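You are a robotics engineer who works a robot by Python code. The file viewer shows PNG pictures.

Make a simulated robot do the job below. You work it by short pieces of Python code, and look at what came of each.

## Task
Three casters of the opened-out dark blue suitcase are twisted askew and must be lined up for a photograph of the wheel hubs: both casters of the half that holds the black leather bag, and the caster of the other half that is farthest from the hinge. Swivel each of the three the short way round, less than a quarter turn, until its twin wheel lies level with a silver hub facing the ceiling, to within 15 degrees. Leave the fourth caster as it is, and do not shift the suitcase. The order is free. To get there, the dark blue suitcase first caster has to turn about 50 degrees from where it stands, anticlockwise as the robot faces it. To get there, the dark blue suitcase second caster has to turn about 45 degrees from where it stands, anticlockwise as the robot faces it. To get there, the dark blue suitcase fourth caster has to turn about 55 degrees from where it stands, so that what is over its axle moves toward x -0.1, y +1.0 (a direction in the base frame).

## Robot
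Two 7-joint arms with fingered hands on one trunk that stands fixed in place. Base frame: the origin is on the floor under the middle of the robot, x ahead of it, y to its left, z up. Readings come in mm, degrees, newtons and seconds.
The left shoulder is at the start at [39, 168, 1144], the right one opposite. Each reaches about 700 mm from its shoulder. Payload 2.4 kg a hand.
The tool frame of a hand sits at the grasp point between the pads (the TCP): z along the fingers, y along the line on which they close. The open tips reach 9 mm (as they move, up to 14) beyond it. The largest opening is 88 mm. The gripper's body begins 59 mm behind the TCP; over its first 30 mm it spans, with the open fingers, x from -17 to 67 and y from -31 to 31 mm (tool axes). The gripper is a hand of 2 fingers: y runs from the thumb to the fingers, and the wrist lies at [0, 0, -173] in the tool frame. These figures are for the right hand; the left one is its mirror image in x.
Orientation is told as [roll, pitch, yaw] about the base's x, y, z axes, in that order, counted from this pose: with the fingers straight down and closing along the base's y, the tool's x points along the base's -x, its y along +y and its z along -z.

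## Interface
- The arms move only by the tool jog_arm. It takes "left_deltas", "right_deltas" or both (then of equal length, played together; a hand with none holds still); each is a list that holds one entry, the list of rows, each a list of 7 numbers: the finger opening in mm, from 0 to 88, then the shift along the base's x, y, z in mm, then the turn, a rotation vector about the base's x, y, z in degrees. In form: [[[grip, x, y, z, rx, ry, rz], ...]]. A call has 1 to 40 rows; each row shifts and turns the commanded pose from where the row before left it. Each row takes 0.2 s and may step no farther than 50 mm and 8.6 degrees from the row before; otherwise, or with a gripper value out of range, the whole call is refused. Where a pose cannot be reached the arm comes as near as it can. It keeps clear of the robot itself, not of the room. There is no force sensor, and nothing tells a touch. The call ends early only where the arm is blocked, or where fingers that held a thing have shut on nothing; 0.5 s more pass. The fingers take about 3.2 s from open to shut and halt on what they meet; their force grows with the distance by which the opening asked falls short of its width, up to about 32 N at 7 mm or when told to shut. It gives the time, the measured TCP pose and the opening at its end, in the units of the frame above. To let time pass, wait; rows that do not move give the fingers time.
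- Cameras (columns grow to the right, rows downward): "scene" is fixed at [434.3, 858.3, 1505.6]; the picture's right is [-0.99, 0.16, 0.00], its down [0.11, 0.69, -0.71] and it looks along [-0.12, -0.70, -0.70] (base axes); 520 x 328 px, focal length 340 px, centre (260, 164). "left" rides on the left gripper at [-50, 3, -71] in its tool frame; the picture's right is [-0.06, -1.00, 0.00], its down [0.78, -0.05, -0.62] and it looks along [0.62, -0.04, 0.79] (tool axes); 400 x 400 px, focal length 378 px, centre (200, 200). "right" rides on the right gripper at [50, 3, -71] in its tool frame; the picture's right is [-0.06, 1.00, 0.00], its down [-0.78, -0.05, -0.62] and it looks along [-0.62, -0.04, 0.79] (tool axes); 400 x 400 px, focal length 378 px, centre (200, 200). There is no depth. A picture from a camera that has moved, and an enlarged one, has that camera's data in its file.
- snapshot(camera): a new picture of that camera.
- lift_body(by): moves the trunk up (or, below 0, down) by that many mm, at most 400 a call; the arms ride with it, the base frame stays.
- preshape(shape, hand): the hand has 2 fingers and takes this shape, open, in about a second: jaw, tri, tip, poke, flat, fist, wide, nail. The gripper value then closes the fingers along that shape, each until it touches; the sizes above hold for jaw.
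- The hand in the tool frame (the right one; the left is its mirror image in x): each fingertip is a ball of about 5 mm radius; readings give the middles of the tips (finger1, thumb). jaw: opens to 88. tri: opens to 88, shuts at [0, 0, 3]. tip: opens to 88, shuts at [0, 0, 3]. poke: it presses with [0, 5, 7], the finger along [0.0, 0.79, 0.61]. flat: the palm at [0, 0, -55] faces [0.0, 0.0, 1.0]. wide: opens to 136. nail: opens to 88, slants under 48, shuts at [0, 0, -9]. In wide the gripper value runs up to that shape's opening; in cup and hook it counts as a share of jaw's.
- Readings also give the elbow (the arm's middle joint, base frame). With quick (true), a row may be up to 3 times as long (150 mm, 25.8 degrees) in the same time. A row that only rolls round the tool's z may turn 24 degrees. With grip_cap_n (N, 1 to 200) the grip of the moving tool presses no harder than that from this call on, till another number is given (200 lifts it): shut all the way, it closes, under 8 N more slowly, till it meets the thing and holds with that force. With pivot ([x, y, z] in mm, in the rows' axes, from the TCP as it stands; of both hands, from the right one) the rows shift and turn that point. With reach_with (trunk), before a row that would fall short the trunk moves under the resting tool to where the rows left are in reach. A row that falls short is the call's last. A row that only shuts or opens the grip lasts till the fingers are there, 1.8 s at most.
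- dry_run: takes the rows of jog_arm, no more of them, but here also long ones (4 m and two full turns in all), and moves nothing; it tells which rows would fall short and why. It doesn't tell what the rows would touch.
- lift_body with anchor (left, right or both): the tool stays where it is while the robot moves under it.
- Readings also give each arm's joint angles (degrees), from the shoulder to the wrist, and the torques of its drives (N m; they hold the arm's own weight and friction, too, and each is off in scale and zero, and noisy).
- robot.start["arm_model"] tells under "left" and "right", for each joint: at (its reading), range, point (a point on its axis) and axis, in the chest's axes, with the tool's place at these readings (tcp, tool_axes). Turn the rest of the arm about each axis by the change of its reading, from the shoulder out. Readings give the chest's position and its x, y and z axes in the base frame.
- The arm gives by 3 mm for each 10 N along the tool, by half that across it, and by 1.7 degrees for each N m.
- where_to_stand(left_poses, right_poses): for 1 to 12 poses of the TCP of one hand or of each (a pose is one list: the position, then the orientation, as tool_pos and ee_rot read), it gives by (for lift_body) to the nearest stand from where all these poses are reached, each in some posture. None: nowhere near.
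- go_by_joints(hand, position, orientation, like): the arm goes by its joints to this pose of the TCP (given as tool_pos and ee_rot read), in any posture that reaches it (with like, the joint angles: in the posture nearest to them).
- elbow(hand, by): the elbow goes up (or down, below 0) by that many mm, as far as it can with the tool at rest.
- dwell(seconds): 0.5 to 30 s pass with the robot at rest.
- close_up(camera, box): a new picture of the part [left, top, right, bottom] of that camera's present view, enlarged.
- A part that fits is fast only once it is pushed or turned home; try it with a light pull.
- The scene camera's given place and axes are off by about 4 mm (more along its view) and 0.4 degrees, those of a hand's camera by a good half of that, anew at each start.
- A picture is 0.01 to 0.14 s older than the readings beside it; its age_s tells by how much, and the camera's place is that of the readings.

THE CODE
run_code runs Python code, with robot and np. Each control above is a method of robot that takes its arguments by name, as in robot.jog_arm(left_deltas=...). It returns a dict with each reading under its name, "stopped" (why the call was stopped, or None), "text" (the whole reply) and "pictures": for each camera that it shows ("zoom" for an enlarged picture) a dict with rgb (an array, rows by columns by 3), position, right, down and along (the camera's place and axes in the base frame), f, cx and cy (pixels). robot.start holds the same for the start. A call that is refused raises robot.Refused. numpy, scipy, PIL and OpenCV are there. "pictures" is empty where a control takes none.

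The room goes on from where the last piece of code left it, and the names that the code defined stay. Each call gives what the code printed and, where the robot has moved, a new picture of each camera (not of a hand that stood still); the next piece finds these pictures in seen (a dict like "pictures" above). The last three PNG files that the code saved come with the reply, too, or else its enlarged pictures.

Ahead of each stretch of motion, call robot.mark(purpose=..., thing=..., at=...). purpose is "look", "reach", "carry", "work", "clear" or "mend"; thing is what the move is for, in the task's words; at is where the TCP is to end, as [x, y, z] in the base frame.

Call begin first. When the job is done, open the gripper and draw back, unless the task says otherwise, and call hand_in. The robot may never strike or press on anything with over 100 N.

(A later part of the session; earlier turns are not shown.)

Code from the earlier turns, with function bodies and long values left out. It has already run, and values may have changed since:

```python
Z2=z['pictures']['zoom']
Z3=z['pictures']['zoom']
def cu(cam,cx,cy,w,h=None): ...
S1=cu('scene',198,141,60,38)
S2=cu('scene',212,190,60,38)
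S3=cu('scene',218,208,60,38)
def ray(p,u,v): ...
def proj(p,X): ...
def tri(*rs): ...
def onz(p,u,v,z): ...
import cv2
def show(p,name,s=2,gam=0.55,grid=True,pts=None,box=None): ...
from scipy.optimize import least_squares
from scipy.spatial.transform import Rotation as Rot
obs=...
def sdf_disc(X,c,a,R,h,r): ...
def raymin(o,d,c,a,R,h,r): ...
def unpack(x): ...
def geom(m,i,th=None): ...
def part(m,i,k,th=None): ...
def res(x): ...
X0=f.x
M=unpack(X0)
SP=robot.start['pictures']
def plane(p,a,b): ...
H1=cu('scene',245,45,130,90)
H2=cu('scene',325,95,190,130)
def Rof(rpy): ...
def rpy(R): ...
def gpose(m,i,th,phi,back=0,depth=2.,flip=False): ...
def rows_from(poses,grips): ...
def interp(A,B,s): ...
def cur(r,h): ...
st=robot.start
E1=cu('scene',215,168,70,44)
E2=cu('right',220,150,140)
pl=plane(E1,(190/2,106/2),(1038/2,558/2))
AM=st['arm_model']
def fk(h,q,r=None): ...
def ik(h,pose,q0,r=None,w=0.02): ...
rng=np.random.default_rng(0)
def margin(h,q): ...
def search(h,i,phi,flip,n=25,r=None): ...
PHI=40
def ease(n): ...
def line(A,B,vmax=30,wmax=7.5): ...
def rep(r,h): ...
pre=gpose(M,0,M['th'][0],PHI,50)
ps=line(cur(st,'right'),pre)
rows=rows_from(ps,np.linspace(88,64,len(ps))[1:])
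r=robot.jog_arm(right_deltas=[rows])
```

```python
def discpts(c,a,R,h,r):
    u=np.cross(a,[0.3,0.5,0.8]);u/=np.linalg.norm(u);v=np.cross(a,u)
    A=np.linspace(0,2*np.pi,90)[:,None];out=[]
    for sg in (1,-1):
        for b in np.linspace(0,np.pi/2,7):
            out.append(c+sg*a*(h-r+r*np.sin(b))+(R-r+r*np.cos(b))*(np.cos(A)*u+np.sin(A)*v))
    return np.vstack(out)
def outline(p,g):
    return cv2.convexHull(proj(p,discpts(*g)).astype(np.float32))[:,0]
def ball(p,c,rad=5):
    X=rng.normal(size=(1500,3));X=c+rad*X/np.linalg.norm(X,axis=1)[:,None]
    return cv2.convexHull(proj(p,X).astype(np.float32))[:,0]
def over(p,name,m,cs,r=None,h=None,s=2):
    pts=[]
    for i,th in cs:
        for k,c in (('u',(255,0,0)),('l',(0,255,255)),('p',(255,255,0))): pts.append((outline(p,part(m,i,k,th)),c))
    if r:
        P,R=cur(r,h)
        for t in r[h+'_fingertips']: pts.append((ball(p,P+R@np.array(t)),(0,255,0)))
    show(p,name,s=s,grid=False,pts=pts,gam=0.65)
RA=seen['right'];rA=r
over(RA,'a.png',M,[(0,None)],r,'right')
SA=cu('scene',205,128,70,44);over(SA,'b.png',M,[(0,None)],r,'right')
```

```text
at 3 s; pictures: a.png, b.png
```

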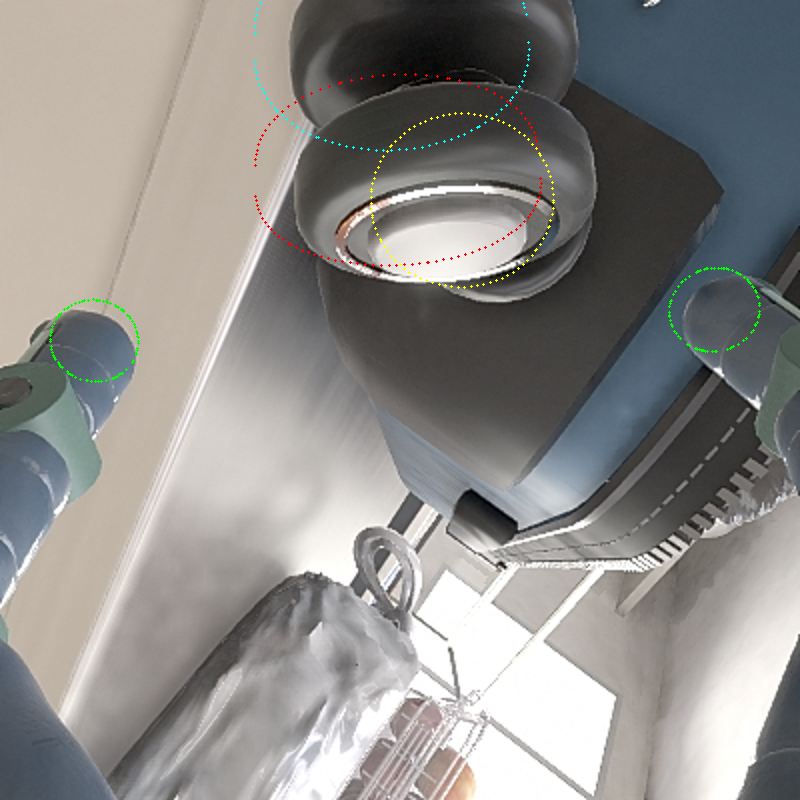

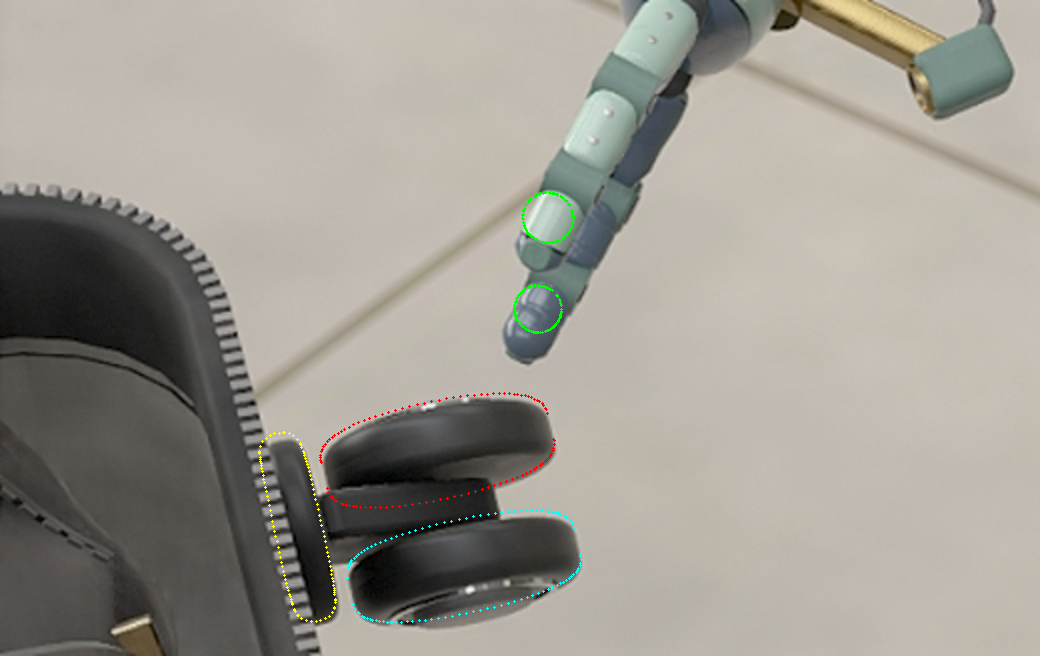

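```python
for p in (S1,S2,S3,Z2,SA,E1,H1,H2,SP['scene']): p['cam']='scene'
for p in (Z3,RA,E2,SP['right']): p['cam']='right'
obs+= [(RA,0,'u',[(295,200),(303,155),(335,120),(400,93),(470,82),(530,88),(575,115),(596,170),(590,210),(560,247),(320,258),(300,228)]),
(RA,0,'l',[(290,50),(295,90),(312,122),(302,5),(578,35),(572,70)]),
(RA,0,'p',[(588,235),(570,270),(535,295),(500,302),(460,295)])]
def tips(r,h):
    P,R=cur(r,h);return [P+R@np.array(t) for t in r[h+'_fingertips']]
tA=tips(rA,'right')
pobs=[(RA,tA[0],(727,318)),(RA,tA[1],(92,352)),(SA,tA[0],(539,245)),(SA,tA[1],(527,335))]
CI={'scene':19,'right':25,'left':31}
def corr(p,x,cam=None):
    k=CI[cam or p['cam']];A=np.stack([p['right'],p['down'],p['along']],1)
    q=dict(p);q['position']=p['position']+A@x[k:k+3];A2=A@Rot.from_rotvec(x[k+3:k+6],degrees=True).as_matrix()
    q['right'],q['down'],q['along']=A2.T;return q
sig=np.r_[3,3,6,.3,.3,.3, 1.5,1.5,2.5,.2,.2,.2, 1.5,1.5,2.5,.2,.2,.2]
def res2(x):
    m=unpack(x);out=[]
    for p,i,k,pts in obs:
        g=part(m,i,k);q=corr(p,x)
        for u,v in pts: out.append(raymin(*ray(q,u/2,v/2),*g)/0.4)
    for p,X,(u,v) in pobs:
        o,d=ray(corr(p,x),u/2,v/2);out+=list(np.cross(X-o,d)/0.7)
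    return np.r_[out,x[19:]/sig]
f=least_squares(res2,np.r_[X0,np.zeros(18)],loss='soft_l1',diff_step=None);X1=f.x;M=unpack(X1)
np.set_printoptions(precision=2,suppress=True)
print(X1[:19],X1[19:25],X1[25:31],np.std(res2(X1)));print(M['P'])
print(np.sqrt(np.diag(np.linalg.inv(f.jac.T@f.jac)))[:19])
over(corr(RA,X1),'a.png',M,[(0,None)],rA,'right');over(corr(SA,X1),'b.png',M,[(0,None)],rA,'right');over(corr(Z3,X1),'c.png',M,[(0,None)])
pl=plane(corr(E1,X1),(190/2,106/2),(1038/2,558/2))
for uv in ((420/2,368/2),(790/2,5/2),(2/2,757/2)):
    o,d=ray(corr(E2,X1),*uv);print('edge',o+d*(pl[1]-pl[0]@o)/(pl[0]@d))
```

```text
[511.63  55.4  843.37   8.21 206.47 289.71 504.63  49.82  46.14   2.5
  51.56  31.12  12.    23.4    6.01   3.87  12.24  19.     3.83] [-1.89 -0.44  5.91  0.4   0.18 -0.01] [-1.   -1.65  2.7  -0.18  0.12 -0.08] 0.8587192710548764
[array([511.63,  55.4 , 843.37]), array([482.13, 259.75, 843.37]), array([470.24, 342.13, 843.37]), array([439.54, 554.85, 843.37])]
[0.57 0.55 0.5  0.2  1.16 1.53 2.45 0.4  1.29 1.38 0.88 0.19 0.27 0.15
 0.23 0.58 0.09 0.14 0.17]
edge [495.24  72.04 798.99]
edge [434.09 131.55 797.77]
edge [580.65 -13.99 797.86]
at 3 s; pictures: a.png, b.png, c.png
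```

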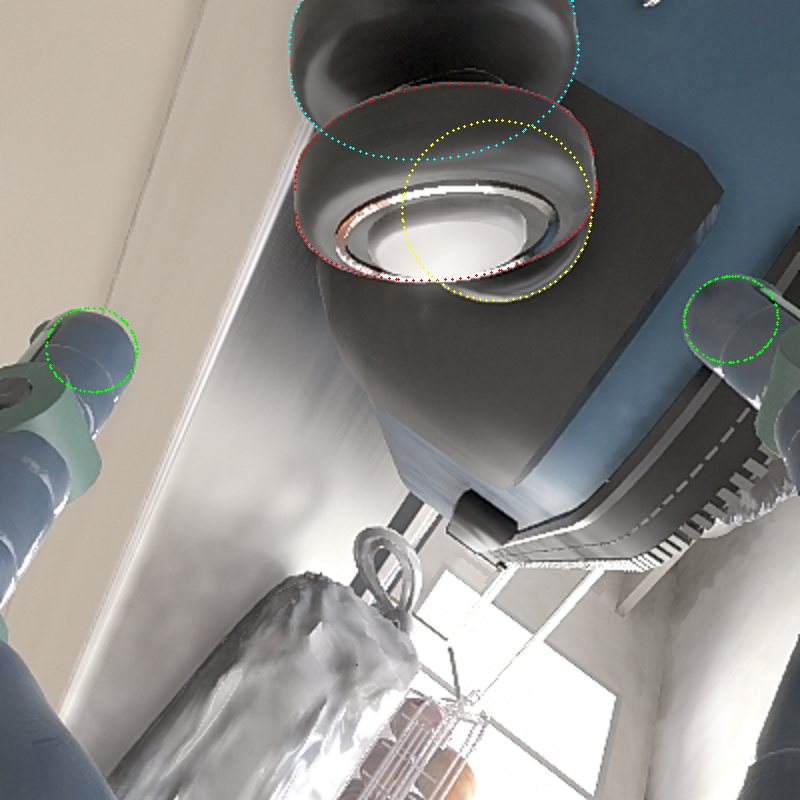

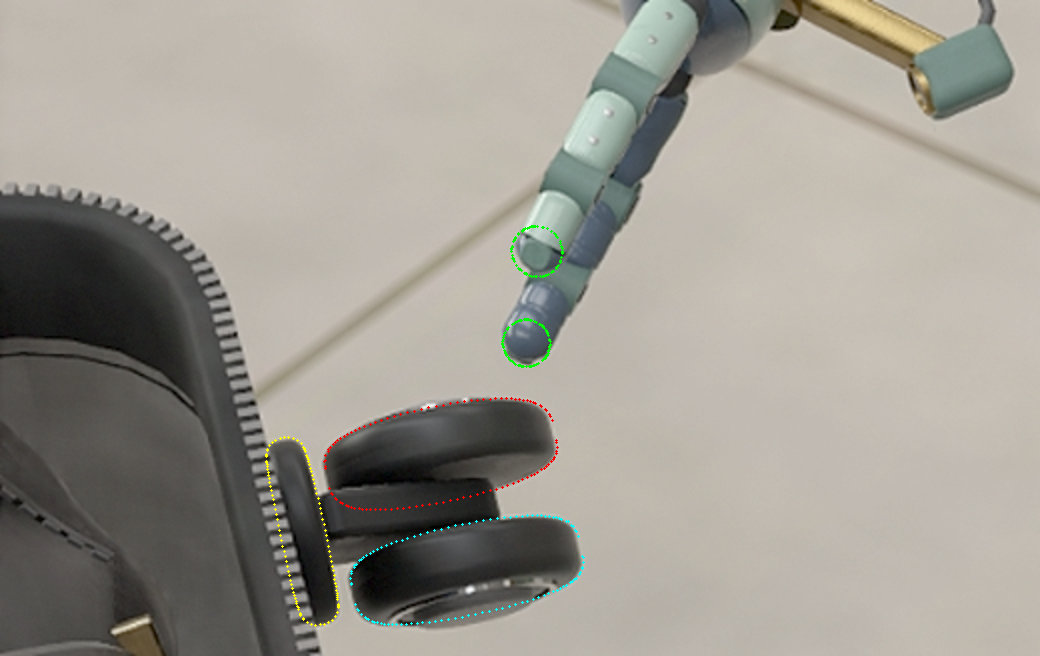

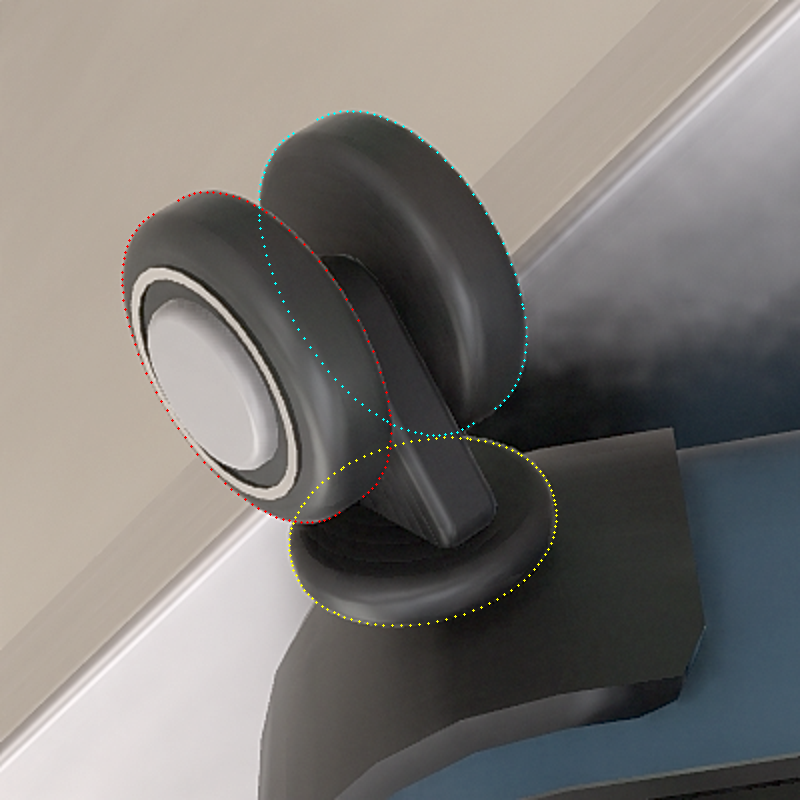

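```python
DEP=-2.5
def approach(c,G,n=5):
    d=G[0]-c[0];z=G[1][:,2];al=(d@z)*z;lat=d-al
    return [(c[0]+al*s+lat*min(1,s*1.8),interp(c,G,min(1,s*1.8))[1]) for s in ease(n)]
G=gpose(M,0,M['th'][0],PHI,0,DEP)
ps=approach(cur(r,'right'),G,4)
r=robot.jog_arm(right_deltas=[rows_from(ps,[64]*4)]);rep(r,'right');print(G[0],rpy(G[1]))
```

```text
stopped None t 4.3
  tool_pos [481.5, 33.7, 844.3]
  ee_rot [57.4, -24.2, -24.7]
  gripper_width 63.0
  fingertips [[0.2, 37.0, 4.4], [0.9, -38.3, 4.0]]
  joint angles [48.3, 27.7, -68.8, 87.5, 43.5, -24.5, -20.3]
  joint torques [6.73, 0.47, 2.48, 2.09, -0.09, 0.27, -0.11]
  elbow [221.8, -272.7, 970.2]
  chest [20.8, -0.0, 1145.1]
[481.89  32.36 843.34] [ 57.1  -24.5  -24.45]
at 4 s; pictures: scene, right
```

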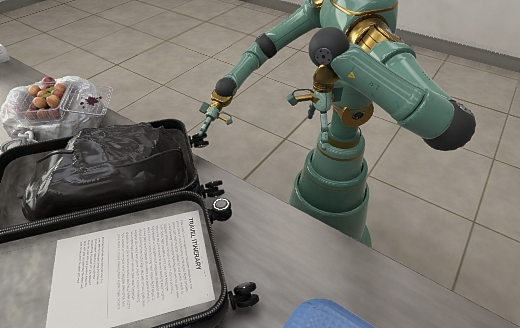

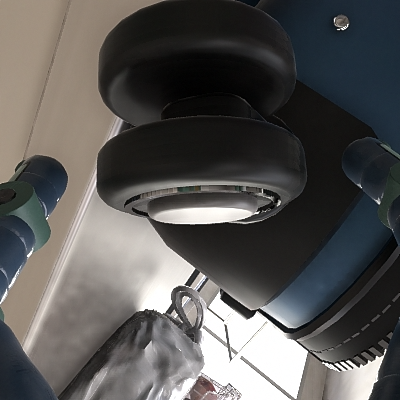

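```python
RB=seen['right'];RB['cam']='right';rB=r
sh=-0.9*G[1][:,1]
r=robot.jog_arm(right_deltas=[[[57,*map(float,sh),0,0,0],[36,0,0,0,0,0,0]]],grip_cap_n=14);rep(r,'right')
p=robot.snapshot(camera='right')['pictures']['right'];over(corr(p,X1,'right'),'a.png',M,[(0,None)],r,'right')
p=cu('scene',203,134,70,44);over(corr(p,X1,'scene'),'b.png',M,[(0,None)],r,'right')
```

```text
stopped None t 5.6
  tool_pos [480.7, 32.8, 842.6]
  ee_rot [57.4, -24.2, -24.7]
  gripper_width 40.7
  fingertips [[-1.0, 24.7, 2.7], [-0.4, -27.1, 2.8]]
  joint angles [48.3, 28.0, -68.8, 87.6, 43.7, -24.2, -20.4]
  joint torques [6.39, 2.89, 1.93, 0.89, -0.11, -0.15, -0.18]
  elbow [220.9, -272.3, 969.3]
  chest [21.4, 1.4, 1144.2]
at 6 s; pictures: scene, right, a.png, b.png
```

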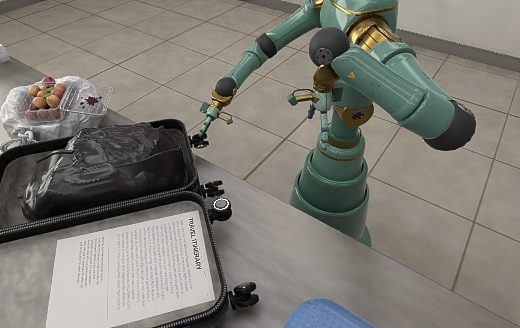

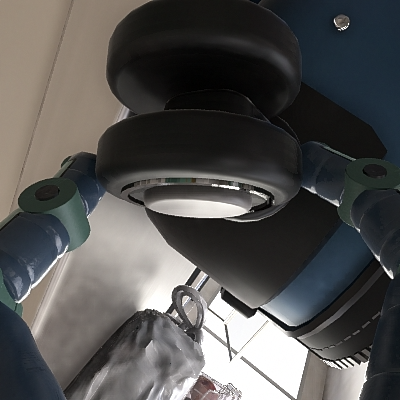

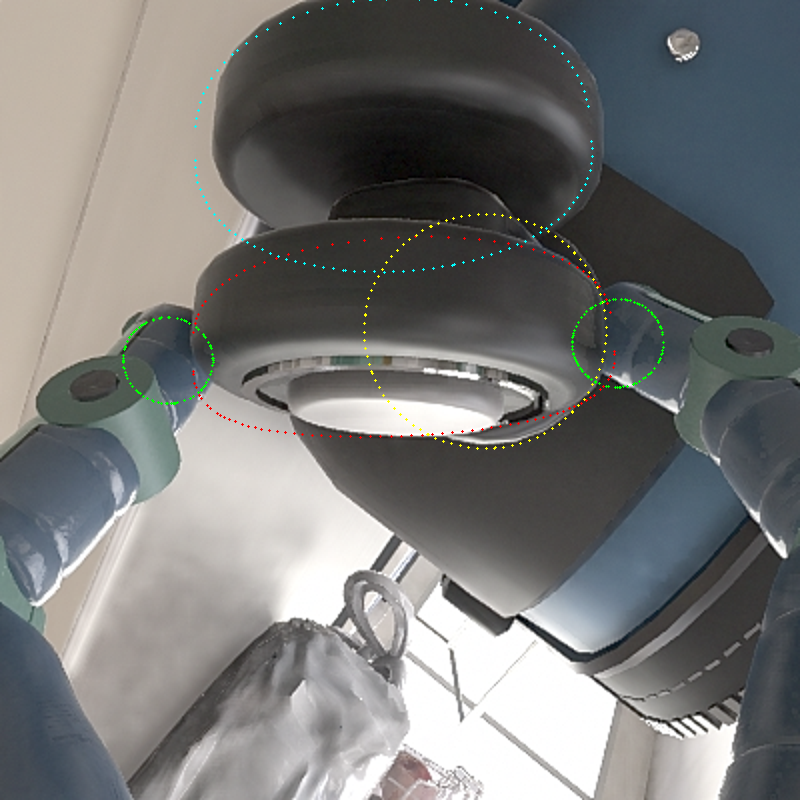

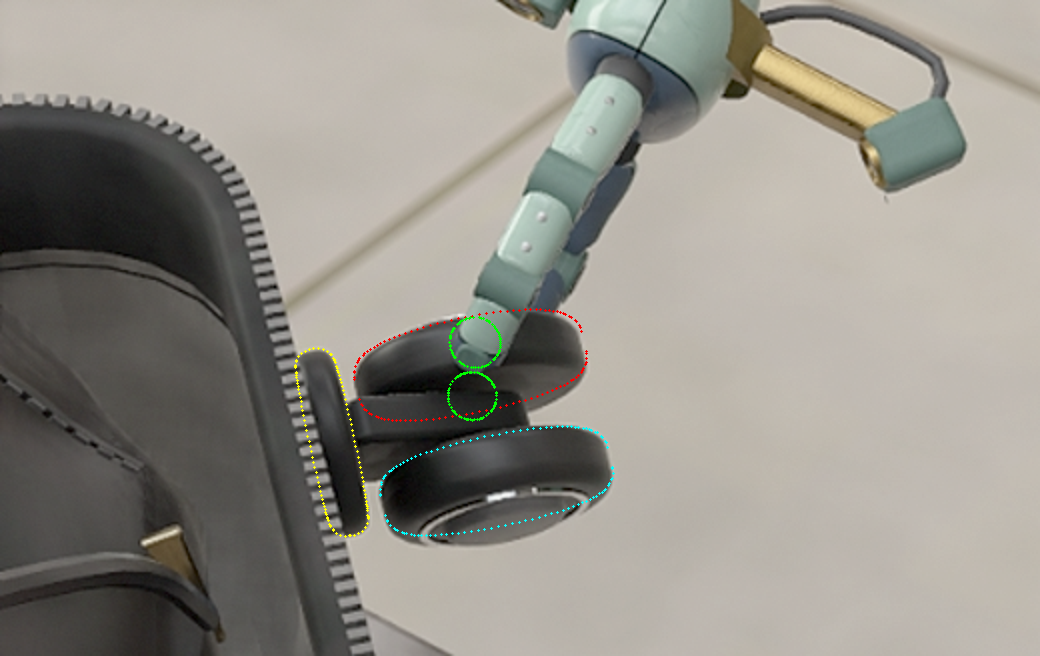

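```python
from scipy.ndimage import map_coordinates,gaussian_filter
def tilt(p,m,i,lo=-25,hi=75,sh=3,step=1.):
    g=gaussian_filter((p['rgb'].mean(2)/255.)**0.5,1.2);gy,gx=np.gradient(g);best=[]
    for th in np.arange(lo,hi,step):
        PP=[];NN=[]
        for k in 'ulp':
            H=outline(p,part(m,i,k,th));H=np.vstack([H,H[:1]]);L=np.r_[0,np.cumsum(np.linalg.norm(np.diff(H,axis=0),axis=1))]
            s=np.linspace(0,L[-1],120,endpoint=False);Q=np.stack([np.interp(s,L,H[:,0]),np.interp(s,L,H[:,1])],1)
            T=np.roll(Q,-1,0)-np.roll(Q,1,0);T/=np.linalg.norm(T,axis=1)[:,None];PP.append(Q);NN.append(np.stack([T[:,1],-T[:,0]],1))
        Q=np.vstack(PP)-0.5;N=np.vstack(NN)
        for du in range(-sh,sh+1):
            for dv in range(-sh,sh+1):
                c=[Q[:,1]+dv,Q[:,0]+du]
                v=np.abs(map_coordinates(gx,c,order=1)*N[:,0]+map_coordinates(gy,c,order=1)*N[:,1])
                best.append((round(float(np.sqrt(v).mean()),4),float(th),du,dv))
    best.sort(reverse=True);return best[:3]
print(tilt(corr(p,X1,'scene'),M,0,35,70))
print(tilt(corr(seen['right'],X1,'right'),M,0,35,70,sh=6))
print(tilt(corr(RB,X1,'right'),M,0,35,70,sh=6))
for s_,i in ((S1,0),(S2,1),(S3,2),(Z2,3)): print(i,tilt(corr(s_,X1),M,i))
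```

```text
[(0.2158, 55.0, -1, 1), (0.2141, 55.0, -1, 0), (0.2136, 56.0, -1, 0)]
[(0.1296, 55.0, 2, -2), (0.1294, 55.0, 3, -2), (0.1252, 56.0, 2, -1)]
[(0.1434, 50.0, -1, 2), (0.1428, 50.0, -1, 1), (0.1428, 50.0, -1, 0)]
0 [(0.2093, 50.0, 0, 0), (0.2086, 50.0, 0, 1), (0.2082, 49.0, 0, 1)]
1 [(0.254, 47.0, 0, 0), (0.2507, 46.0, 0, 0), (0.2476, 45.0, 0, 0)]
2 [(0.1582, 5.0, 3, 1), (0.1576, 8.0, 3, 0), (0.1568, 8.0, 3, -1)]
3 [(0.2212, 51.0, 0, 0), (0.2181, 51.0, -1, 0), (0.2173, 50.0, 0, 0)]
at 6 s; pictures: none, as the robot has not moved
```

```python
def arc(c,m,i,ang,n=10):
    out=[]
    for s in ease(n):
        Q=Rot.from_rotvec(-m['a']*ang*s,degrees=True).as_matrix()
        out.append((m['P'][i]+Q@(c[0]-m['P'][i]),Q@c[1]))
    return out
ps=arc(cur(r,'right'),M,0,54);rows=rows_from(ps,[36]*10)
d=robot.dry_run(right_deltas=[rows])['text'];print(d)
if d.startswith('every'):
    robot.mark(purpose='work',thing='dark blue suitcase first caster',at=[float(v) for v in ps[-1][0]])
    r=robot.jog_arm(right_deltas=[rows]);rep(r,'right');print(ps[-1][0])
    p=robot.snapshot(camera='right')['pictures']['right'];over(corr(p,X1,'right'),'a.png',M,[(0,0)],r,'right');print(tilt(corr(p,X1,'right'),M,0,-20,30,sh=6))
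    p=cu('scene',203,134,70,44);over(corr(p,X1,'scene'),'b.png',M,[(0,0)],r,'right');print(tilt(corr(p,X1,'scene'),M,0,-20,30))
```

```text
every row is in reach
right fingertips at the last pose, as now bent (base frame): [[479.0, 63.0, 853.0], [487.0, 12.0, 857.0]]
stopped None t 8.0
  tool_pos [480.4, 38.0, 859.0]
  ee_rot [-5.1, -39.7, 11.7]
  gripper_width 39.8
  fingertips [[-0.4, 25.8, 3.5], [-0.1, -26.5, 3.1]]
  joint angles [62.3, 12.8, -80.5, 88.1, 20.7, -76.8, -22.7]
  joint torques [6.8, 1.42, 2.26, 0.74, -0.43, -0.39, -0.14]
  elbow [272.0, -199.1, 1003.7]
  chest [21.0, 1.7, 1144.2]
[479.73  39.5  857.44]
[(0.1266, 2.0, -6, -3), (0.1243, 2.0, -6, -2), (0.1237, 1.0, -5, -4)]
[(0.2011, 4.0, -1, 0), (0.2009, 3.0, -1, 0), (0.199, 5.0, -1, -1)]
at 8 s; pictures: scene, right, a.png, b.png
```

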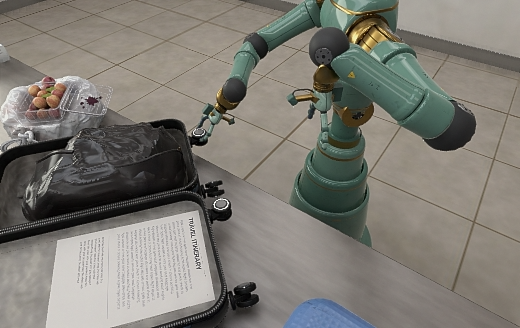

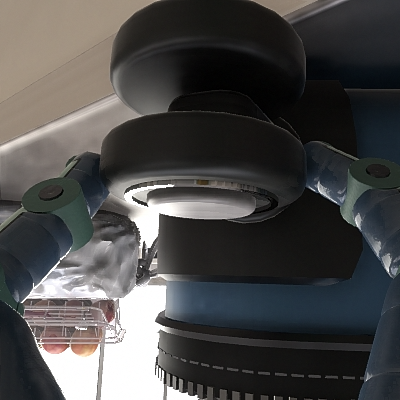

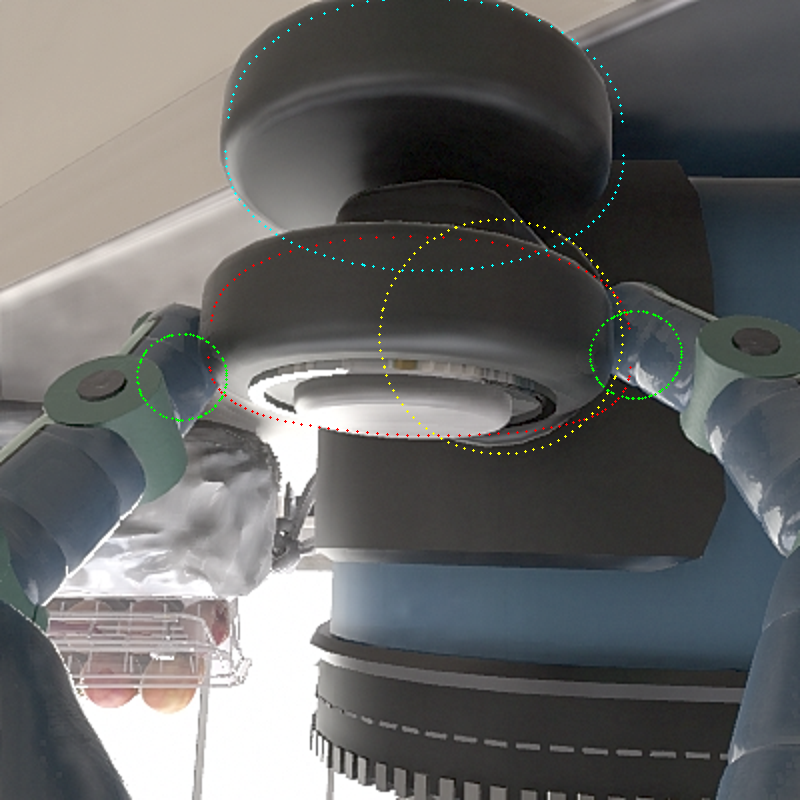

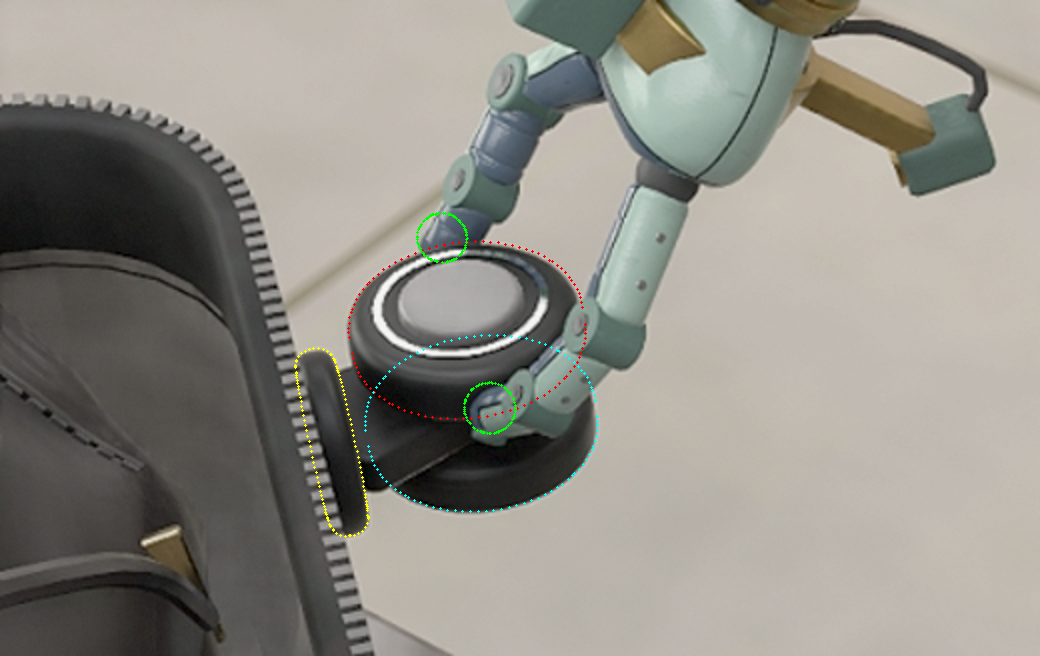

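```python
def bez(P,n):
    from math import comb
    t=np.linspace(0,1,400);k=len(P)-1
    Bz=sum(comb(k,j)*((1-t)**(k-j)*t**j)[:,None]*np.array(P[j]) for j in range(k+1))
    L=np.r_[0,np.cumsum(np.linalg.norm(np.diff(Bz,axis=0),axis=1))]
    return np.stack([np.interp(ease(n)*L[-1],L,Bz[:,j]) for j in range(3)],1)
c=cur(r,'right');end=np.array([375,-90,965.])
pts=bez([c[0],c[0]-70*c[1][:,2],c[0]-120*c[1][:,2],end],8)
print((pts-c[0])@c[1])
rows=[[66,0,0,0,0,0,0]]+rows_from([(q,c[1]) for q in pts],np.linspace(68,88,8))
d=robot.dry_run(right_deltas=[rows])['text'];print(d)
if d.startswith('every'):
    robot.mark(purpose='clear',thing='dark blue suitcase first caster',at=list(map(float,end)))
    r=robot.jog_arm(right_deltas=[rows]);rep(r,'right');rep(r,'left')
    p=cu('scene',198,141,60,38);over(corr(p,X1,'scene'),'b.png',M,[(0,0)]);print(tilt(corr(p,X1,'scene'),M,0,-20,30))
```

```text
[[   0.      0.      0.  ]
 [   0.01   -0.04  -13.78]
 [   0.29   -1.08  -41.31]
 [   2.06   -7.67  -74.98]
 [   6.61  -24.66 -104.33]
 [  13.53  -50.46 -125.9 ]
 [  21.52  -80.29 -141.09]
 [  28.25 -105.37 -150.27]
 [  31.67 -118.14 -154.17]]
every row is in reach
right fingertips at the last pose, as now bent (base frame): [[374.0, -64.0, 959.0], [381.0, -115.0, 963.0]]
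stopped None t 11.2
  tool_pos [375.4, -89.2, 964.5]
  ee_rot [-5.0, -39.7, 11.7]
  gripper_width 88.0
  fingertips [[0.2, 49.9, 4.4], [0.2, -50.1, 3.4]]
  joint angles [63.8, 44.8, -70.2, 137.7, 33.4, -96.2, -19.8]
  joint torques [6.06, 0.61, 2.33, 1.16, -0.26, 0.02, -0.1]
  elbow [224.6, -340.4, 1046.8]
  chest [21.6, 1.8, 1145.7]
stopped None t 11.2
  tool_pos [232.4, 342.5, 1075.0]
  ee_rot [-0.2, 0.1, 0.1]
  gripper_width 87.9
  fingertips [[-0.1, 49.2, 4.1], [0.0, -50.3, 3.3]]
  joint angles [-53.6, 81.7, 87.0, 127.8, 105.1, -115.3, 123.1]
  joint torques [1.85, 4.04, 3.02, -0.34, 0.02, -0.03, 0.05]
  elbow [27.5, 438.4, 1135.7]
  chest [21.6, 1.8, 1145.7]
[(0.2118, 1.0, -1, 1), (0.21, 3.0, -1, 0), (0.2087, 2.0, -1, 1)]
at 11 s; pictures: scene, right, b.png
```

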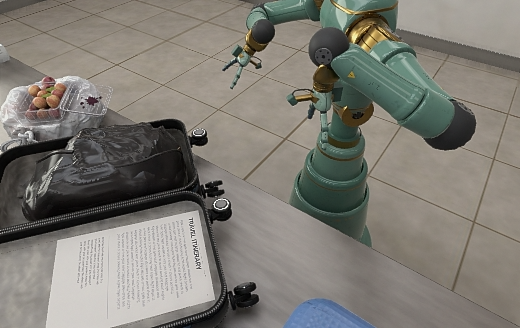

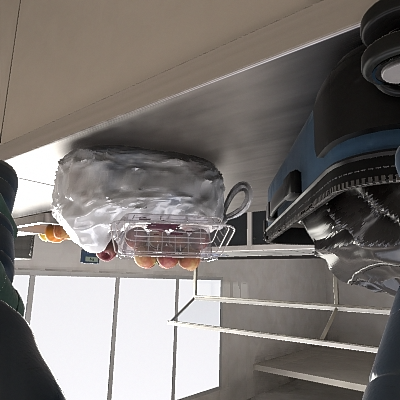

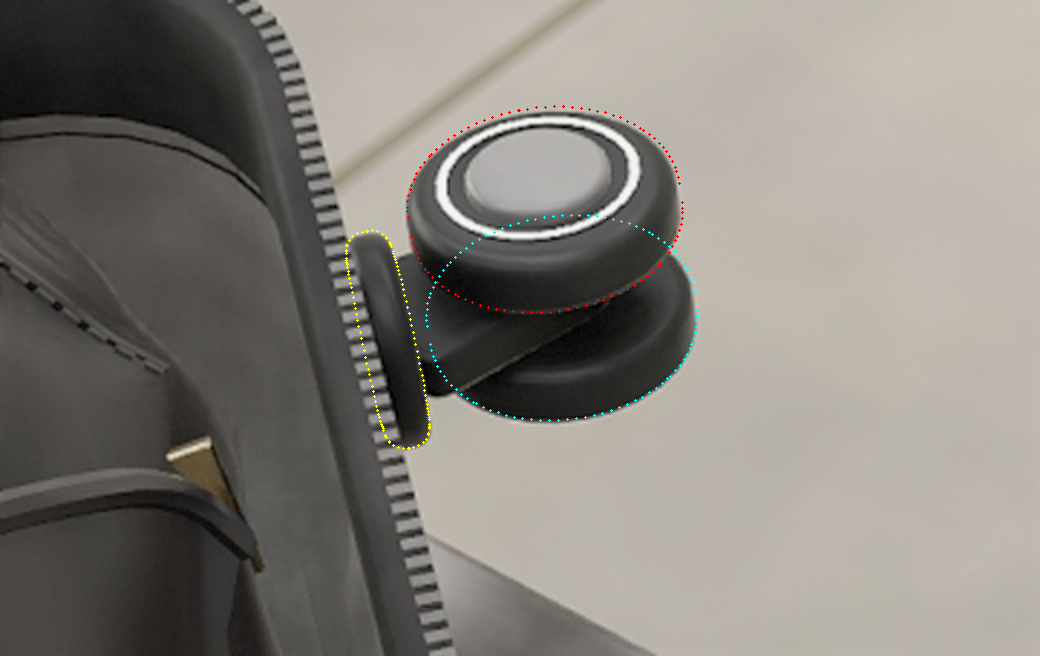

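```python
P,R=cur(rA,'right')
for uv in ((10,393),(95,383),(748,340),(20,620)):
    o,d=ray(corr(RA,X1),uv[0]/2,uv[1]/2);o=R.T@(o-P);d=R.T@d;print(o+d*(6-o[0])/d[0])
q0=np.array(r['left_joint angles'])
for i,like in ((1,[22,20,-30,96,-30,-87,107]),(1,[30,32,-48,96,-18,-92,120]),(3,[10,50,-8,80,-9,-47,100]),(3,[15,62,-28,80,-5,-48,119])):
    pre=gpose(M,i,M['th'][i],PHI,60,-4.5);pre=(pre[0]+[0,0,15],pre[1])
    q,e=ik('left',pre,np.array(like,float),r);print(i,pre[0],q,e)
    for s in np.linspace(0,1,9):
        p_,R_,pts=fk('left',q0+(q-q0)*s,r);print('   tcp',p_.round(),'z',R_[:,2],'wrist',pts[5].round(),'elbow',pts[3].round())
```

```text
[  6.   -40.42 -10.66]
[  6.   -32.08  -9.7 ]
[ 6.   33.29 -8.09]
[  6.   -28.55 -37.96]
1 [417.84 197.15 892.44] [  21.07   17.32  -33.28  112.42  -34.49 -103.33  100.03] 0.003632546034265136
   tcp [ 230.  340. 1077.] z [-0. -0. -1.] wrist [ 230.  340. 1250.] elbow [  29.  439. 1137.]
   tcp [ 234.  390. 1037.] z [ 0.04  0.1  -0.99] wrist [ 226.  374. 1209.] elbow [   6.  434. 1105.]
   tcp [232. 426. 987.] z [ 0.04  0.19 -0.98] wrist [ 224.  394. 1157.] elbow [  -7.  423. 1065.]
   tcp [233. 441. 933.] z [ 0.02  0.27 -0.96] wrist [ 230.  395. 1100.] elbow [  -8.  406. 1022.]
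   tcp [247. 432. 882.] z [ 0.01  0.35 -0.94] wrist [ 246.  372. 1044.] elbow [  3. 381. 981.]
   tcp [277. 400. 845.] z [ 0.04  0.44 -0.9 ] wrist [ 270.  325. 1000.] elbow [ 26. 351. 945.]
   tcp [321. 349. 830.] z [ 0.14  0.53 -0.84] wrist [296. 257. 974.] elbow [ 58. 315. 918.]
   tcp [373. 280. 844.] z [ 0.33  0.61 -0.72] wrist [316. 175. 970.] elbow [ 96. 276. 902.]
   tcp [418. 197. 892.] z [ 0.56  0.64 -0.53] wrist [321.  87. 984.] elbow [136. 234. 900.]
1 [417.84 197.15 892.44] [  31.87   28.77  -48.94  112.42  -20.26 -110.84  115.11] 0.003659950710787904
   tcp [ 230.  340. 1077.] z [-0. -0. -1.] wrist [ 230.  340. 1250.] elbow [  29.  439. 1137.]
   tcp [ 234.  383. 1037.] z [ 0.01  0.08 -1.  ] wrist [ 232.  368. 1209.] elbow [  12.  436. 1108.]
   tcp [235. 411. 989.] z [-0.01  0.16 -0.99] wrist [ 236.  384. 1159.] elbow [   5.  427. 1072.]
   tcp [241. 420. 937.] z [-0.04  0.23 -0.97] wrist [ 247.  380. 1106.] elbow [   9.  414. 1033.]
   tcp [258. 408. 891.] z [-0.05  0.31 -0.95] wrist [ 266.  354. 1055.] elbow [ 25. 395. 996.]
   tcp [289. 377. 857.] z [-0.    0.41 -0.91] wrist [ 289.  306. 1015.] elbow [ 52. 371. 965.]
   tcp [331. 330. 844.] z [ 0.11  0.52 -0.85] wrist [311. 241. 991.] elbow [ 87. 343. 943.]
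   tcp [377. 269. 856.] z [ 0.31  0.61 -0.73] wrist [324. 164. 982.] elbow [127. 312. 933.]
   tcp [418. 197. 892.] z [ 0.56  0.64 -0.53] wrist [321.  87. 984.] elbow [169. 280. 934.]
3 [375.67 489.31 887.3 ] [ -8.34  53.25   5.56 104.78  -4.51 -64.1  100.86] 0.007576038662682858
   tcp [ 230.  340. 1077.] z [-0. -0. -1.] wrist [ 230.  340. 1250.] elbow [  29.  439. 1137.]
   tcp [ 256.  375. 1055.] z [ 0.12  0.06 -0.99] wrist [ 235.  364. 1226.] elbow [  19.  438. 1122.]
   tcp [ 276.  413. 1030.] z [ 0.21  0.16 -0.96] wrist [ 239.  385. 1197.] elbow [  11.  435. 1104.]
   tcp [ 291.  450. 1004.] z [ 0.28  0.28 -0.92] wrist [ 243.  401. 1163.] elbow [   6.  431. 1085.]
   tcp [303. 481. 977.] z [ 0.32  0.4  -0.86] wrist [ 248.  411. 1126.] elbow [   5.  425. 1064.]
   tcp [314. 503. 951.] z [ 0.35  0.52 -0.78] wrist [ 253.  413. 1086.] elbow [   6.  418. 1043.]
   tcp [329. 513. 926.] z [ 0.39  0.61 -0.69] wrist [ 261.  408. 1046.] elbow [  11.  409. 1022.]
   tcp [349. 509. 905.] z [ 0.46  0.67 -0.59] wrist [ 270.  393. 1007.] elbow [  19.  398. 1002.]
   tcp [376. 489. 887.] z [ 0.55  0.69 -0.48] wrist [280. 371. 970.] elbow [ 30. 386. 983.]
3 [375.67 489.31 887.3 ] [  2.99  78.23 -26.92 104.79   1.71 -64.78 131.05] 0.008720605345994165
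   tcp [ 230.  340. 1077.] z [-0. -0. -1.] wrist [ 230.  340. 1250.] elbow [  29.  439. 1137.]
   tcp [ 261.  364. 1049.] z [ 0.07  0.07 -0.99] wrist [ 248.  352. 1221.] elbow [  32.  439. 1129.]
   tcp [ 287.  392. 1020.] z [ 0.13  0.18 -0.98] wrist [ 264.  361. 1189.] elbow [  35.  438. 1121.]
   tcp [308. 420. 992.] z [ 0.18  0.3  -0.94] wrist [ 276.  368. 1154.] elbow [  38.  437. 1112.]
   tcp [324. 447. 966.] z [ 0.23  0.43 -0.87] wrist [ 285.  372. 1117.] elbow [  42.  436. 1104.]
   tcp [338. 469. 943.] z [ 0.28  0.55 -0.79] wrist [ 290.  374. 1080.] elbow [  47.  435. 1096.]
   tcp [351. 484. 923.] z [ 0.35  0.64 -0.69] wrist [ 291.  374. 1042.] elbow [  51.  433. 1089.]
   tcp [364. 492. 905.] z [ 0.44  0.69 -0.58] wrist [ 288.  372. 1005.] elbow [  56.  432. 1083.]
   tcp [376. 489. 887.] z [ 0.55  0.69 -0.48] wrist [280. 371. 970.] elbow [  61.  430. 1077.]
at 11 s; pictures: none, as the robot has not moved
```

```python
DEP=-4.
pre=gpose(M,3,M['th'][3],PHI,60,DEP)
q,e=ik('left',pre,np.array([-3,62,-8,102,-2,-62,112.]),r);print(q,e,pre[0],rpy(pre[1]))
robot.mark(purpose='reach',thing='dark blue suitcase fourth caster',at=[float(v) for v in gpose(M,3,M['th'][3],PHI,0,DEP)[0]])
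r=robot.go_by_joints(hand='left',position=list(map(float,pre[0])),orientation=list(map(float,rpy(pre[1]))),like=list(map(float,q)));rep(r,'left')
LA=robot.snapshot(camera='left')['pictures']['left'];LA['cam']='left';lA=r
over(corr(LA,X1),'a.png',M,[(3,None)],r,'left')
SB=cu('scene',255,270,130,82);SB['cam']='scene';over(corr(SB,X1),'b.png',M,[(3,None)],r,'left')
```

```text
[ -7.35  62.42  -5.81 102.33  -4.22 -63.12 114.78] 0.0016324944794564506 [375.95 489.65 872.07] [ 58.7  -23.55 -25.1 ]
stopped None t 14.4
  tool_pos [377.8, 489.7, 871.8]
  ee_rot [58.4, -23.6, -25.1]
  gripper_width 87.9
  fingertips [[-0.1, 49.2, 4.1], [0.0, -50.3, 3.3]]
  joint angles [-9.1, 61.6, -3.0, 103.5, -4.0, -63.2, 113.2]
  joint torques [2.29, 7.26, 3.54, 1.51, -0.15, -0.03, 0.04]
  elbow [36.2, 405.8, 1009.5]
  chest [22.2, 1.2, 1143.1]
at 14 s; pictures: scene, left, a.png, b.png
```

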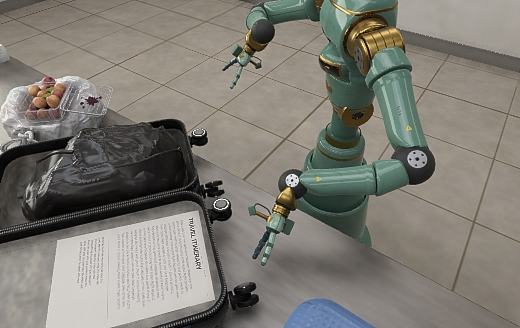

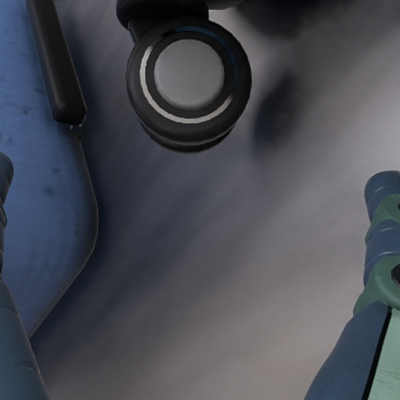

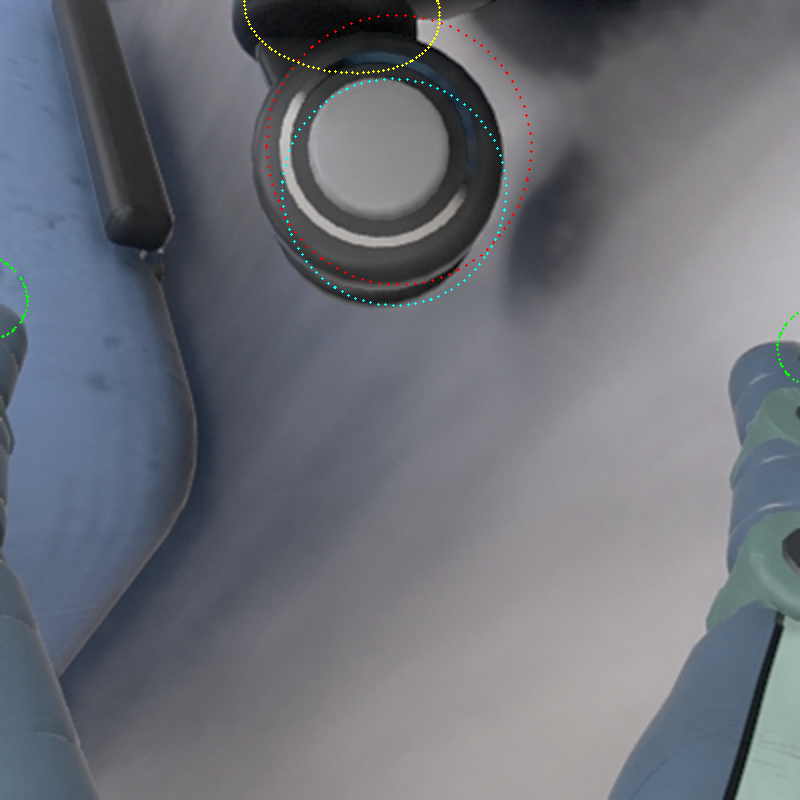

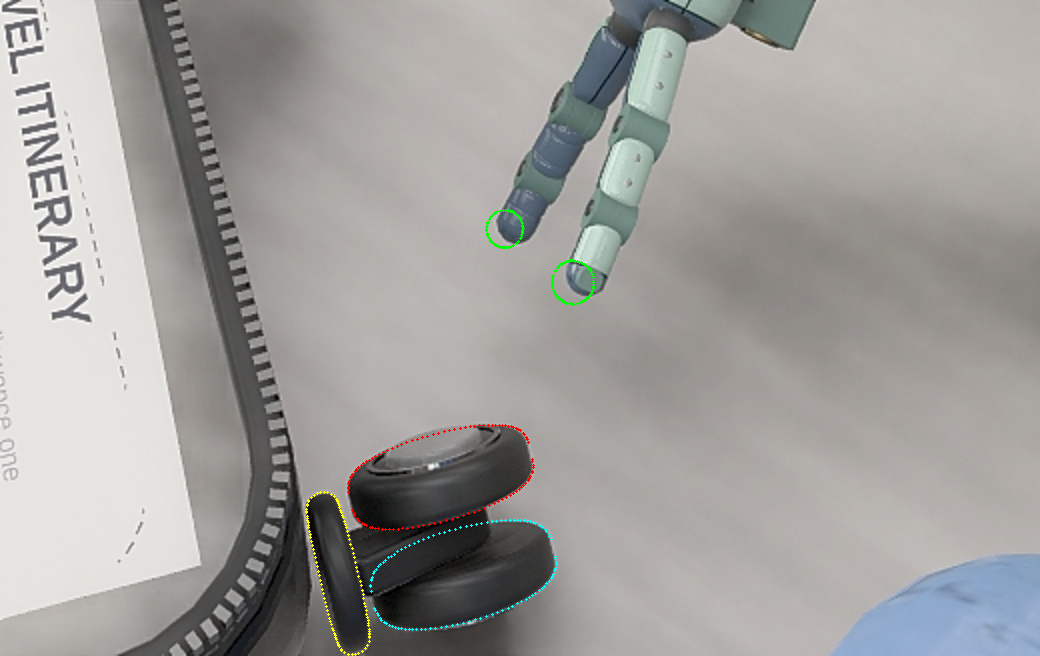

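```python
obs+=[(LA,3,'u',[(252,155),(262,108),(300,57),(440,47),(485,90),(503,155),(490,215),(450,260),(385,281),(320,268),(272,222)]),
(LA,3,'l',[(285,255),(330,295),(380,306),(430,294),(465,262)]),(LA,3,'p',[(232,20),(245,50)])]
tL=tips(lA,'left')
pobs+=[(LA,tL[0],(-17,338)),(LA,tL[1],(772,381)),(SB,tL[0],(585,274)),(SB,tL[1],(516,224))]
f=least_squares(res2,X1,loss='soft_l1');X2=f.x;M=unpack(X2)
print(X2[:19],X2[19:25],X2[25:31],X2[31:],np.std(res2(X2)));print(M['P'])
over(corr(LA,X2),'a.png',M,[(3,None)],lA,'left');over(corr(SB,X2),'b.png',M,[(3,None)],lA,'left')
G=gpose(M,3,M['th'][3],PHI,0,DEP);c=cur(r,'left');print((G[0]-c[0])@c[1])
```

```text
[512.15  55.5  843.71   7.81 206.86 290.3  505.41  49.8   46.15   2.46
  51.3   31.06  12.14  23.41   6.03   3.95  12.26  19.     3.85] [-6.06  0.88  3.74  0.4   0.37  0.35] [-0.75 -1.69  2.92 -0.28  0.11 -0.  ] [ 3.   -3.16 -6.    0.08  0.07  0.08] 0.9165361451561636
[array([512.15,  55.5 , 843.71]), array([484.03, 260.44, 843.71]), array([472.68, 343.11, 843.71]), array([443.43, 556.22, 843.71])]
[-1.27  1.5  61.77]
at 14 s; pictures: a.png, b.png
```

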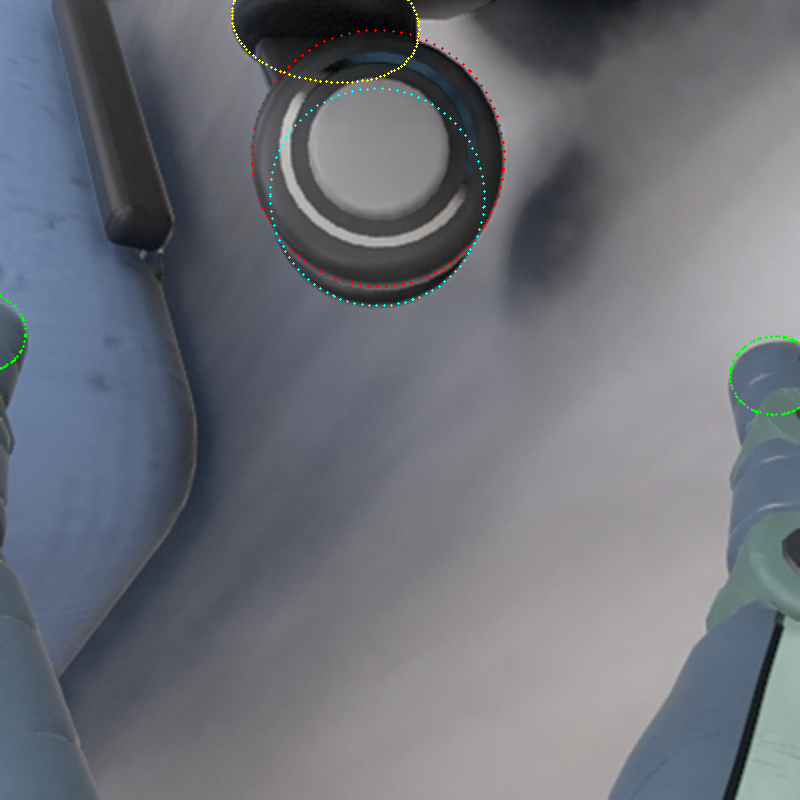

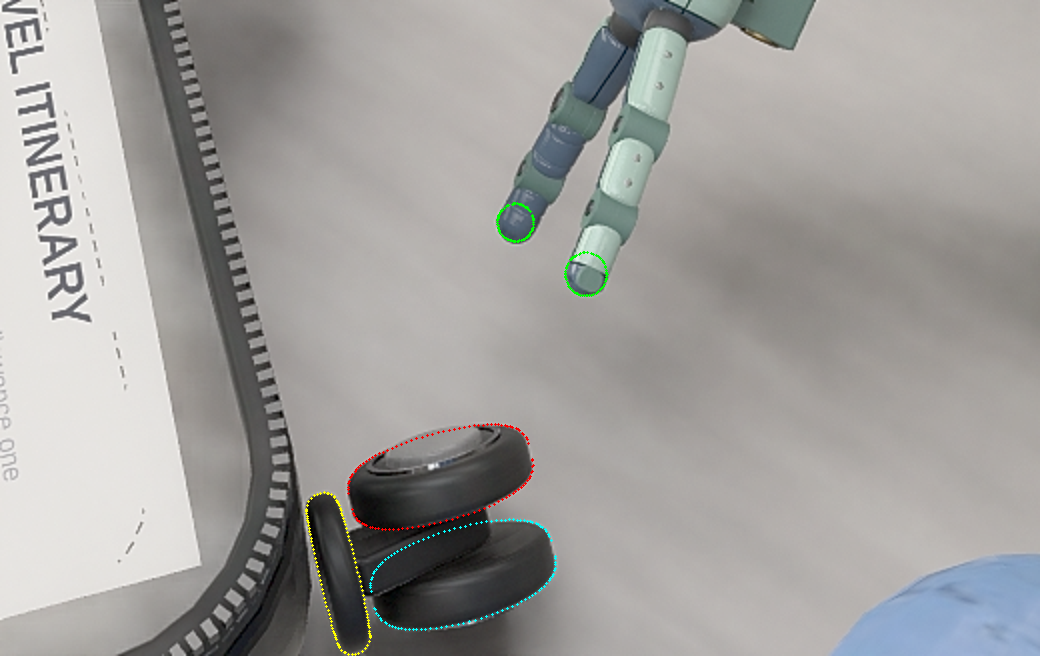

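```python
ps=approach(c,G,8);rows=rows_from(ps,[62]*8)
d=robot.dry_run(left_deltas=[rows+rows_from(arc(G,M,3,54),[62]*10)])['text'];print(d)
if d.startswith('every'):
    r=robot.jog_arm(left_deltas=[rows]);rep(r,'left');print(G[0],(G[0]-cur(r,'left')[0])@G[1])
    LB=robot.snapshot(camera='left')['pictures']['left'];LB['cam']='left';lB=r
    over(corr(LB,X2),'a.png',M,[(3,None)],r,'left')
    SC=cu('scene',250,275,110,70);SC['cam']='scene';over(corr(SC,X2),'b.png',M,[(3,None)],r,'left')
```

```text
every row is in reach
left fingertips at the last pose, as now bent (base frame): [[405.0, 589.0, 855.0], [418.0, 491.0, 860.0]]
stopped None t 16.3
  tool_pos [410.5, 533.3, 845.0]
  ee_rot [58.4, -23.6, -25.1]
  gripper_width 60.3
  fingertips [[-0.7, 36.2, 3.0], [-1.1, -37.4, 2.3]]
  joint angles [5.8, 56.3, -10.1, 83.1, -4.9, -50.6, 107.4]
  joint torques [3.42, 6.9, 3.12, 1.58, -0.11, 0.06, 0.02]
  elbow [68.4, 392.7, 991.4]
  chest [22.5, 1.2, 1143.1]
[412.77 532.28 843.82] [-1.81 -1.75  1.14]
at 16 s; pictures: scene, left, a.png, b.png
```

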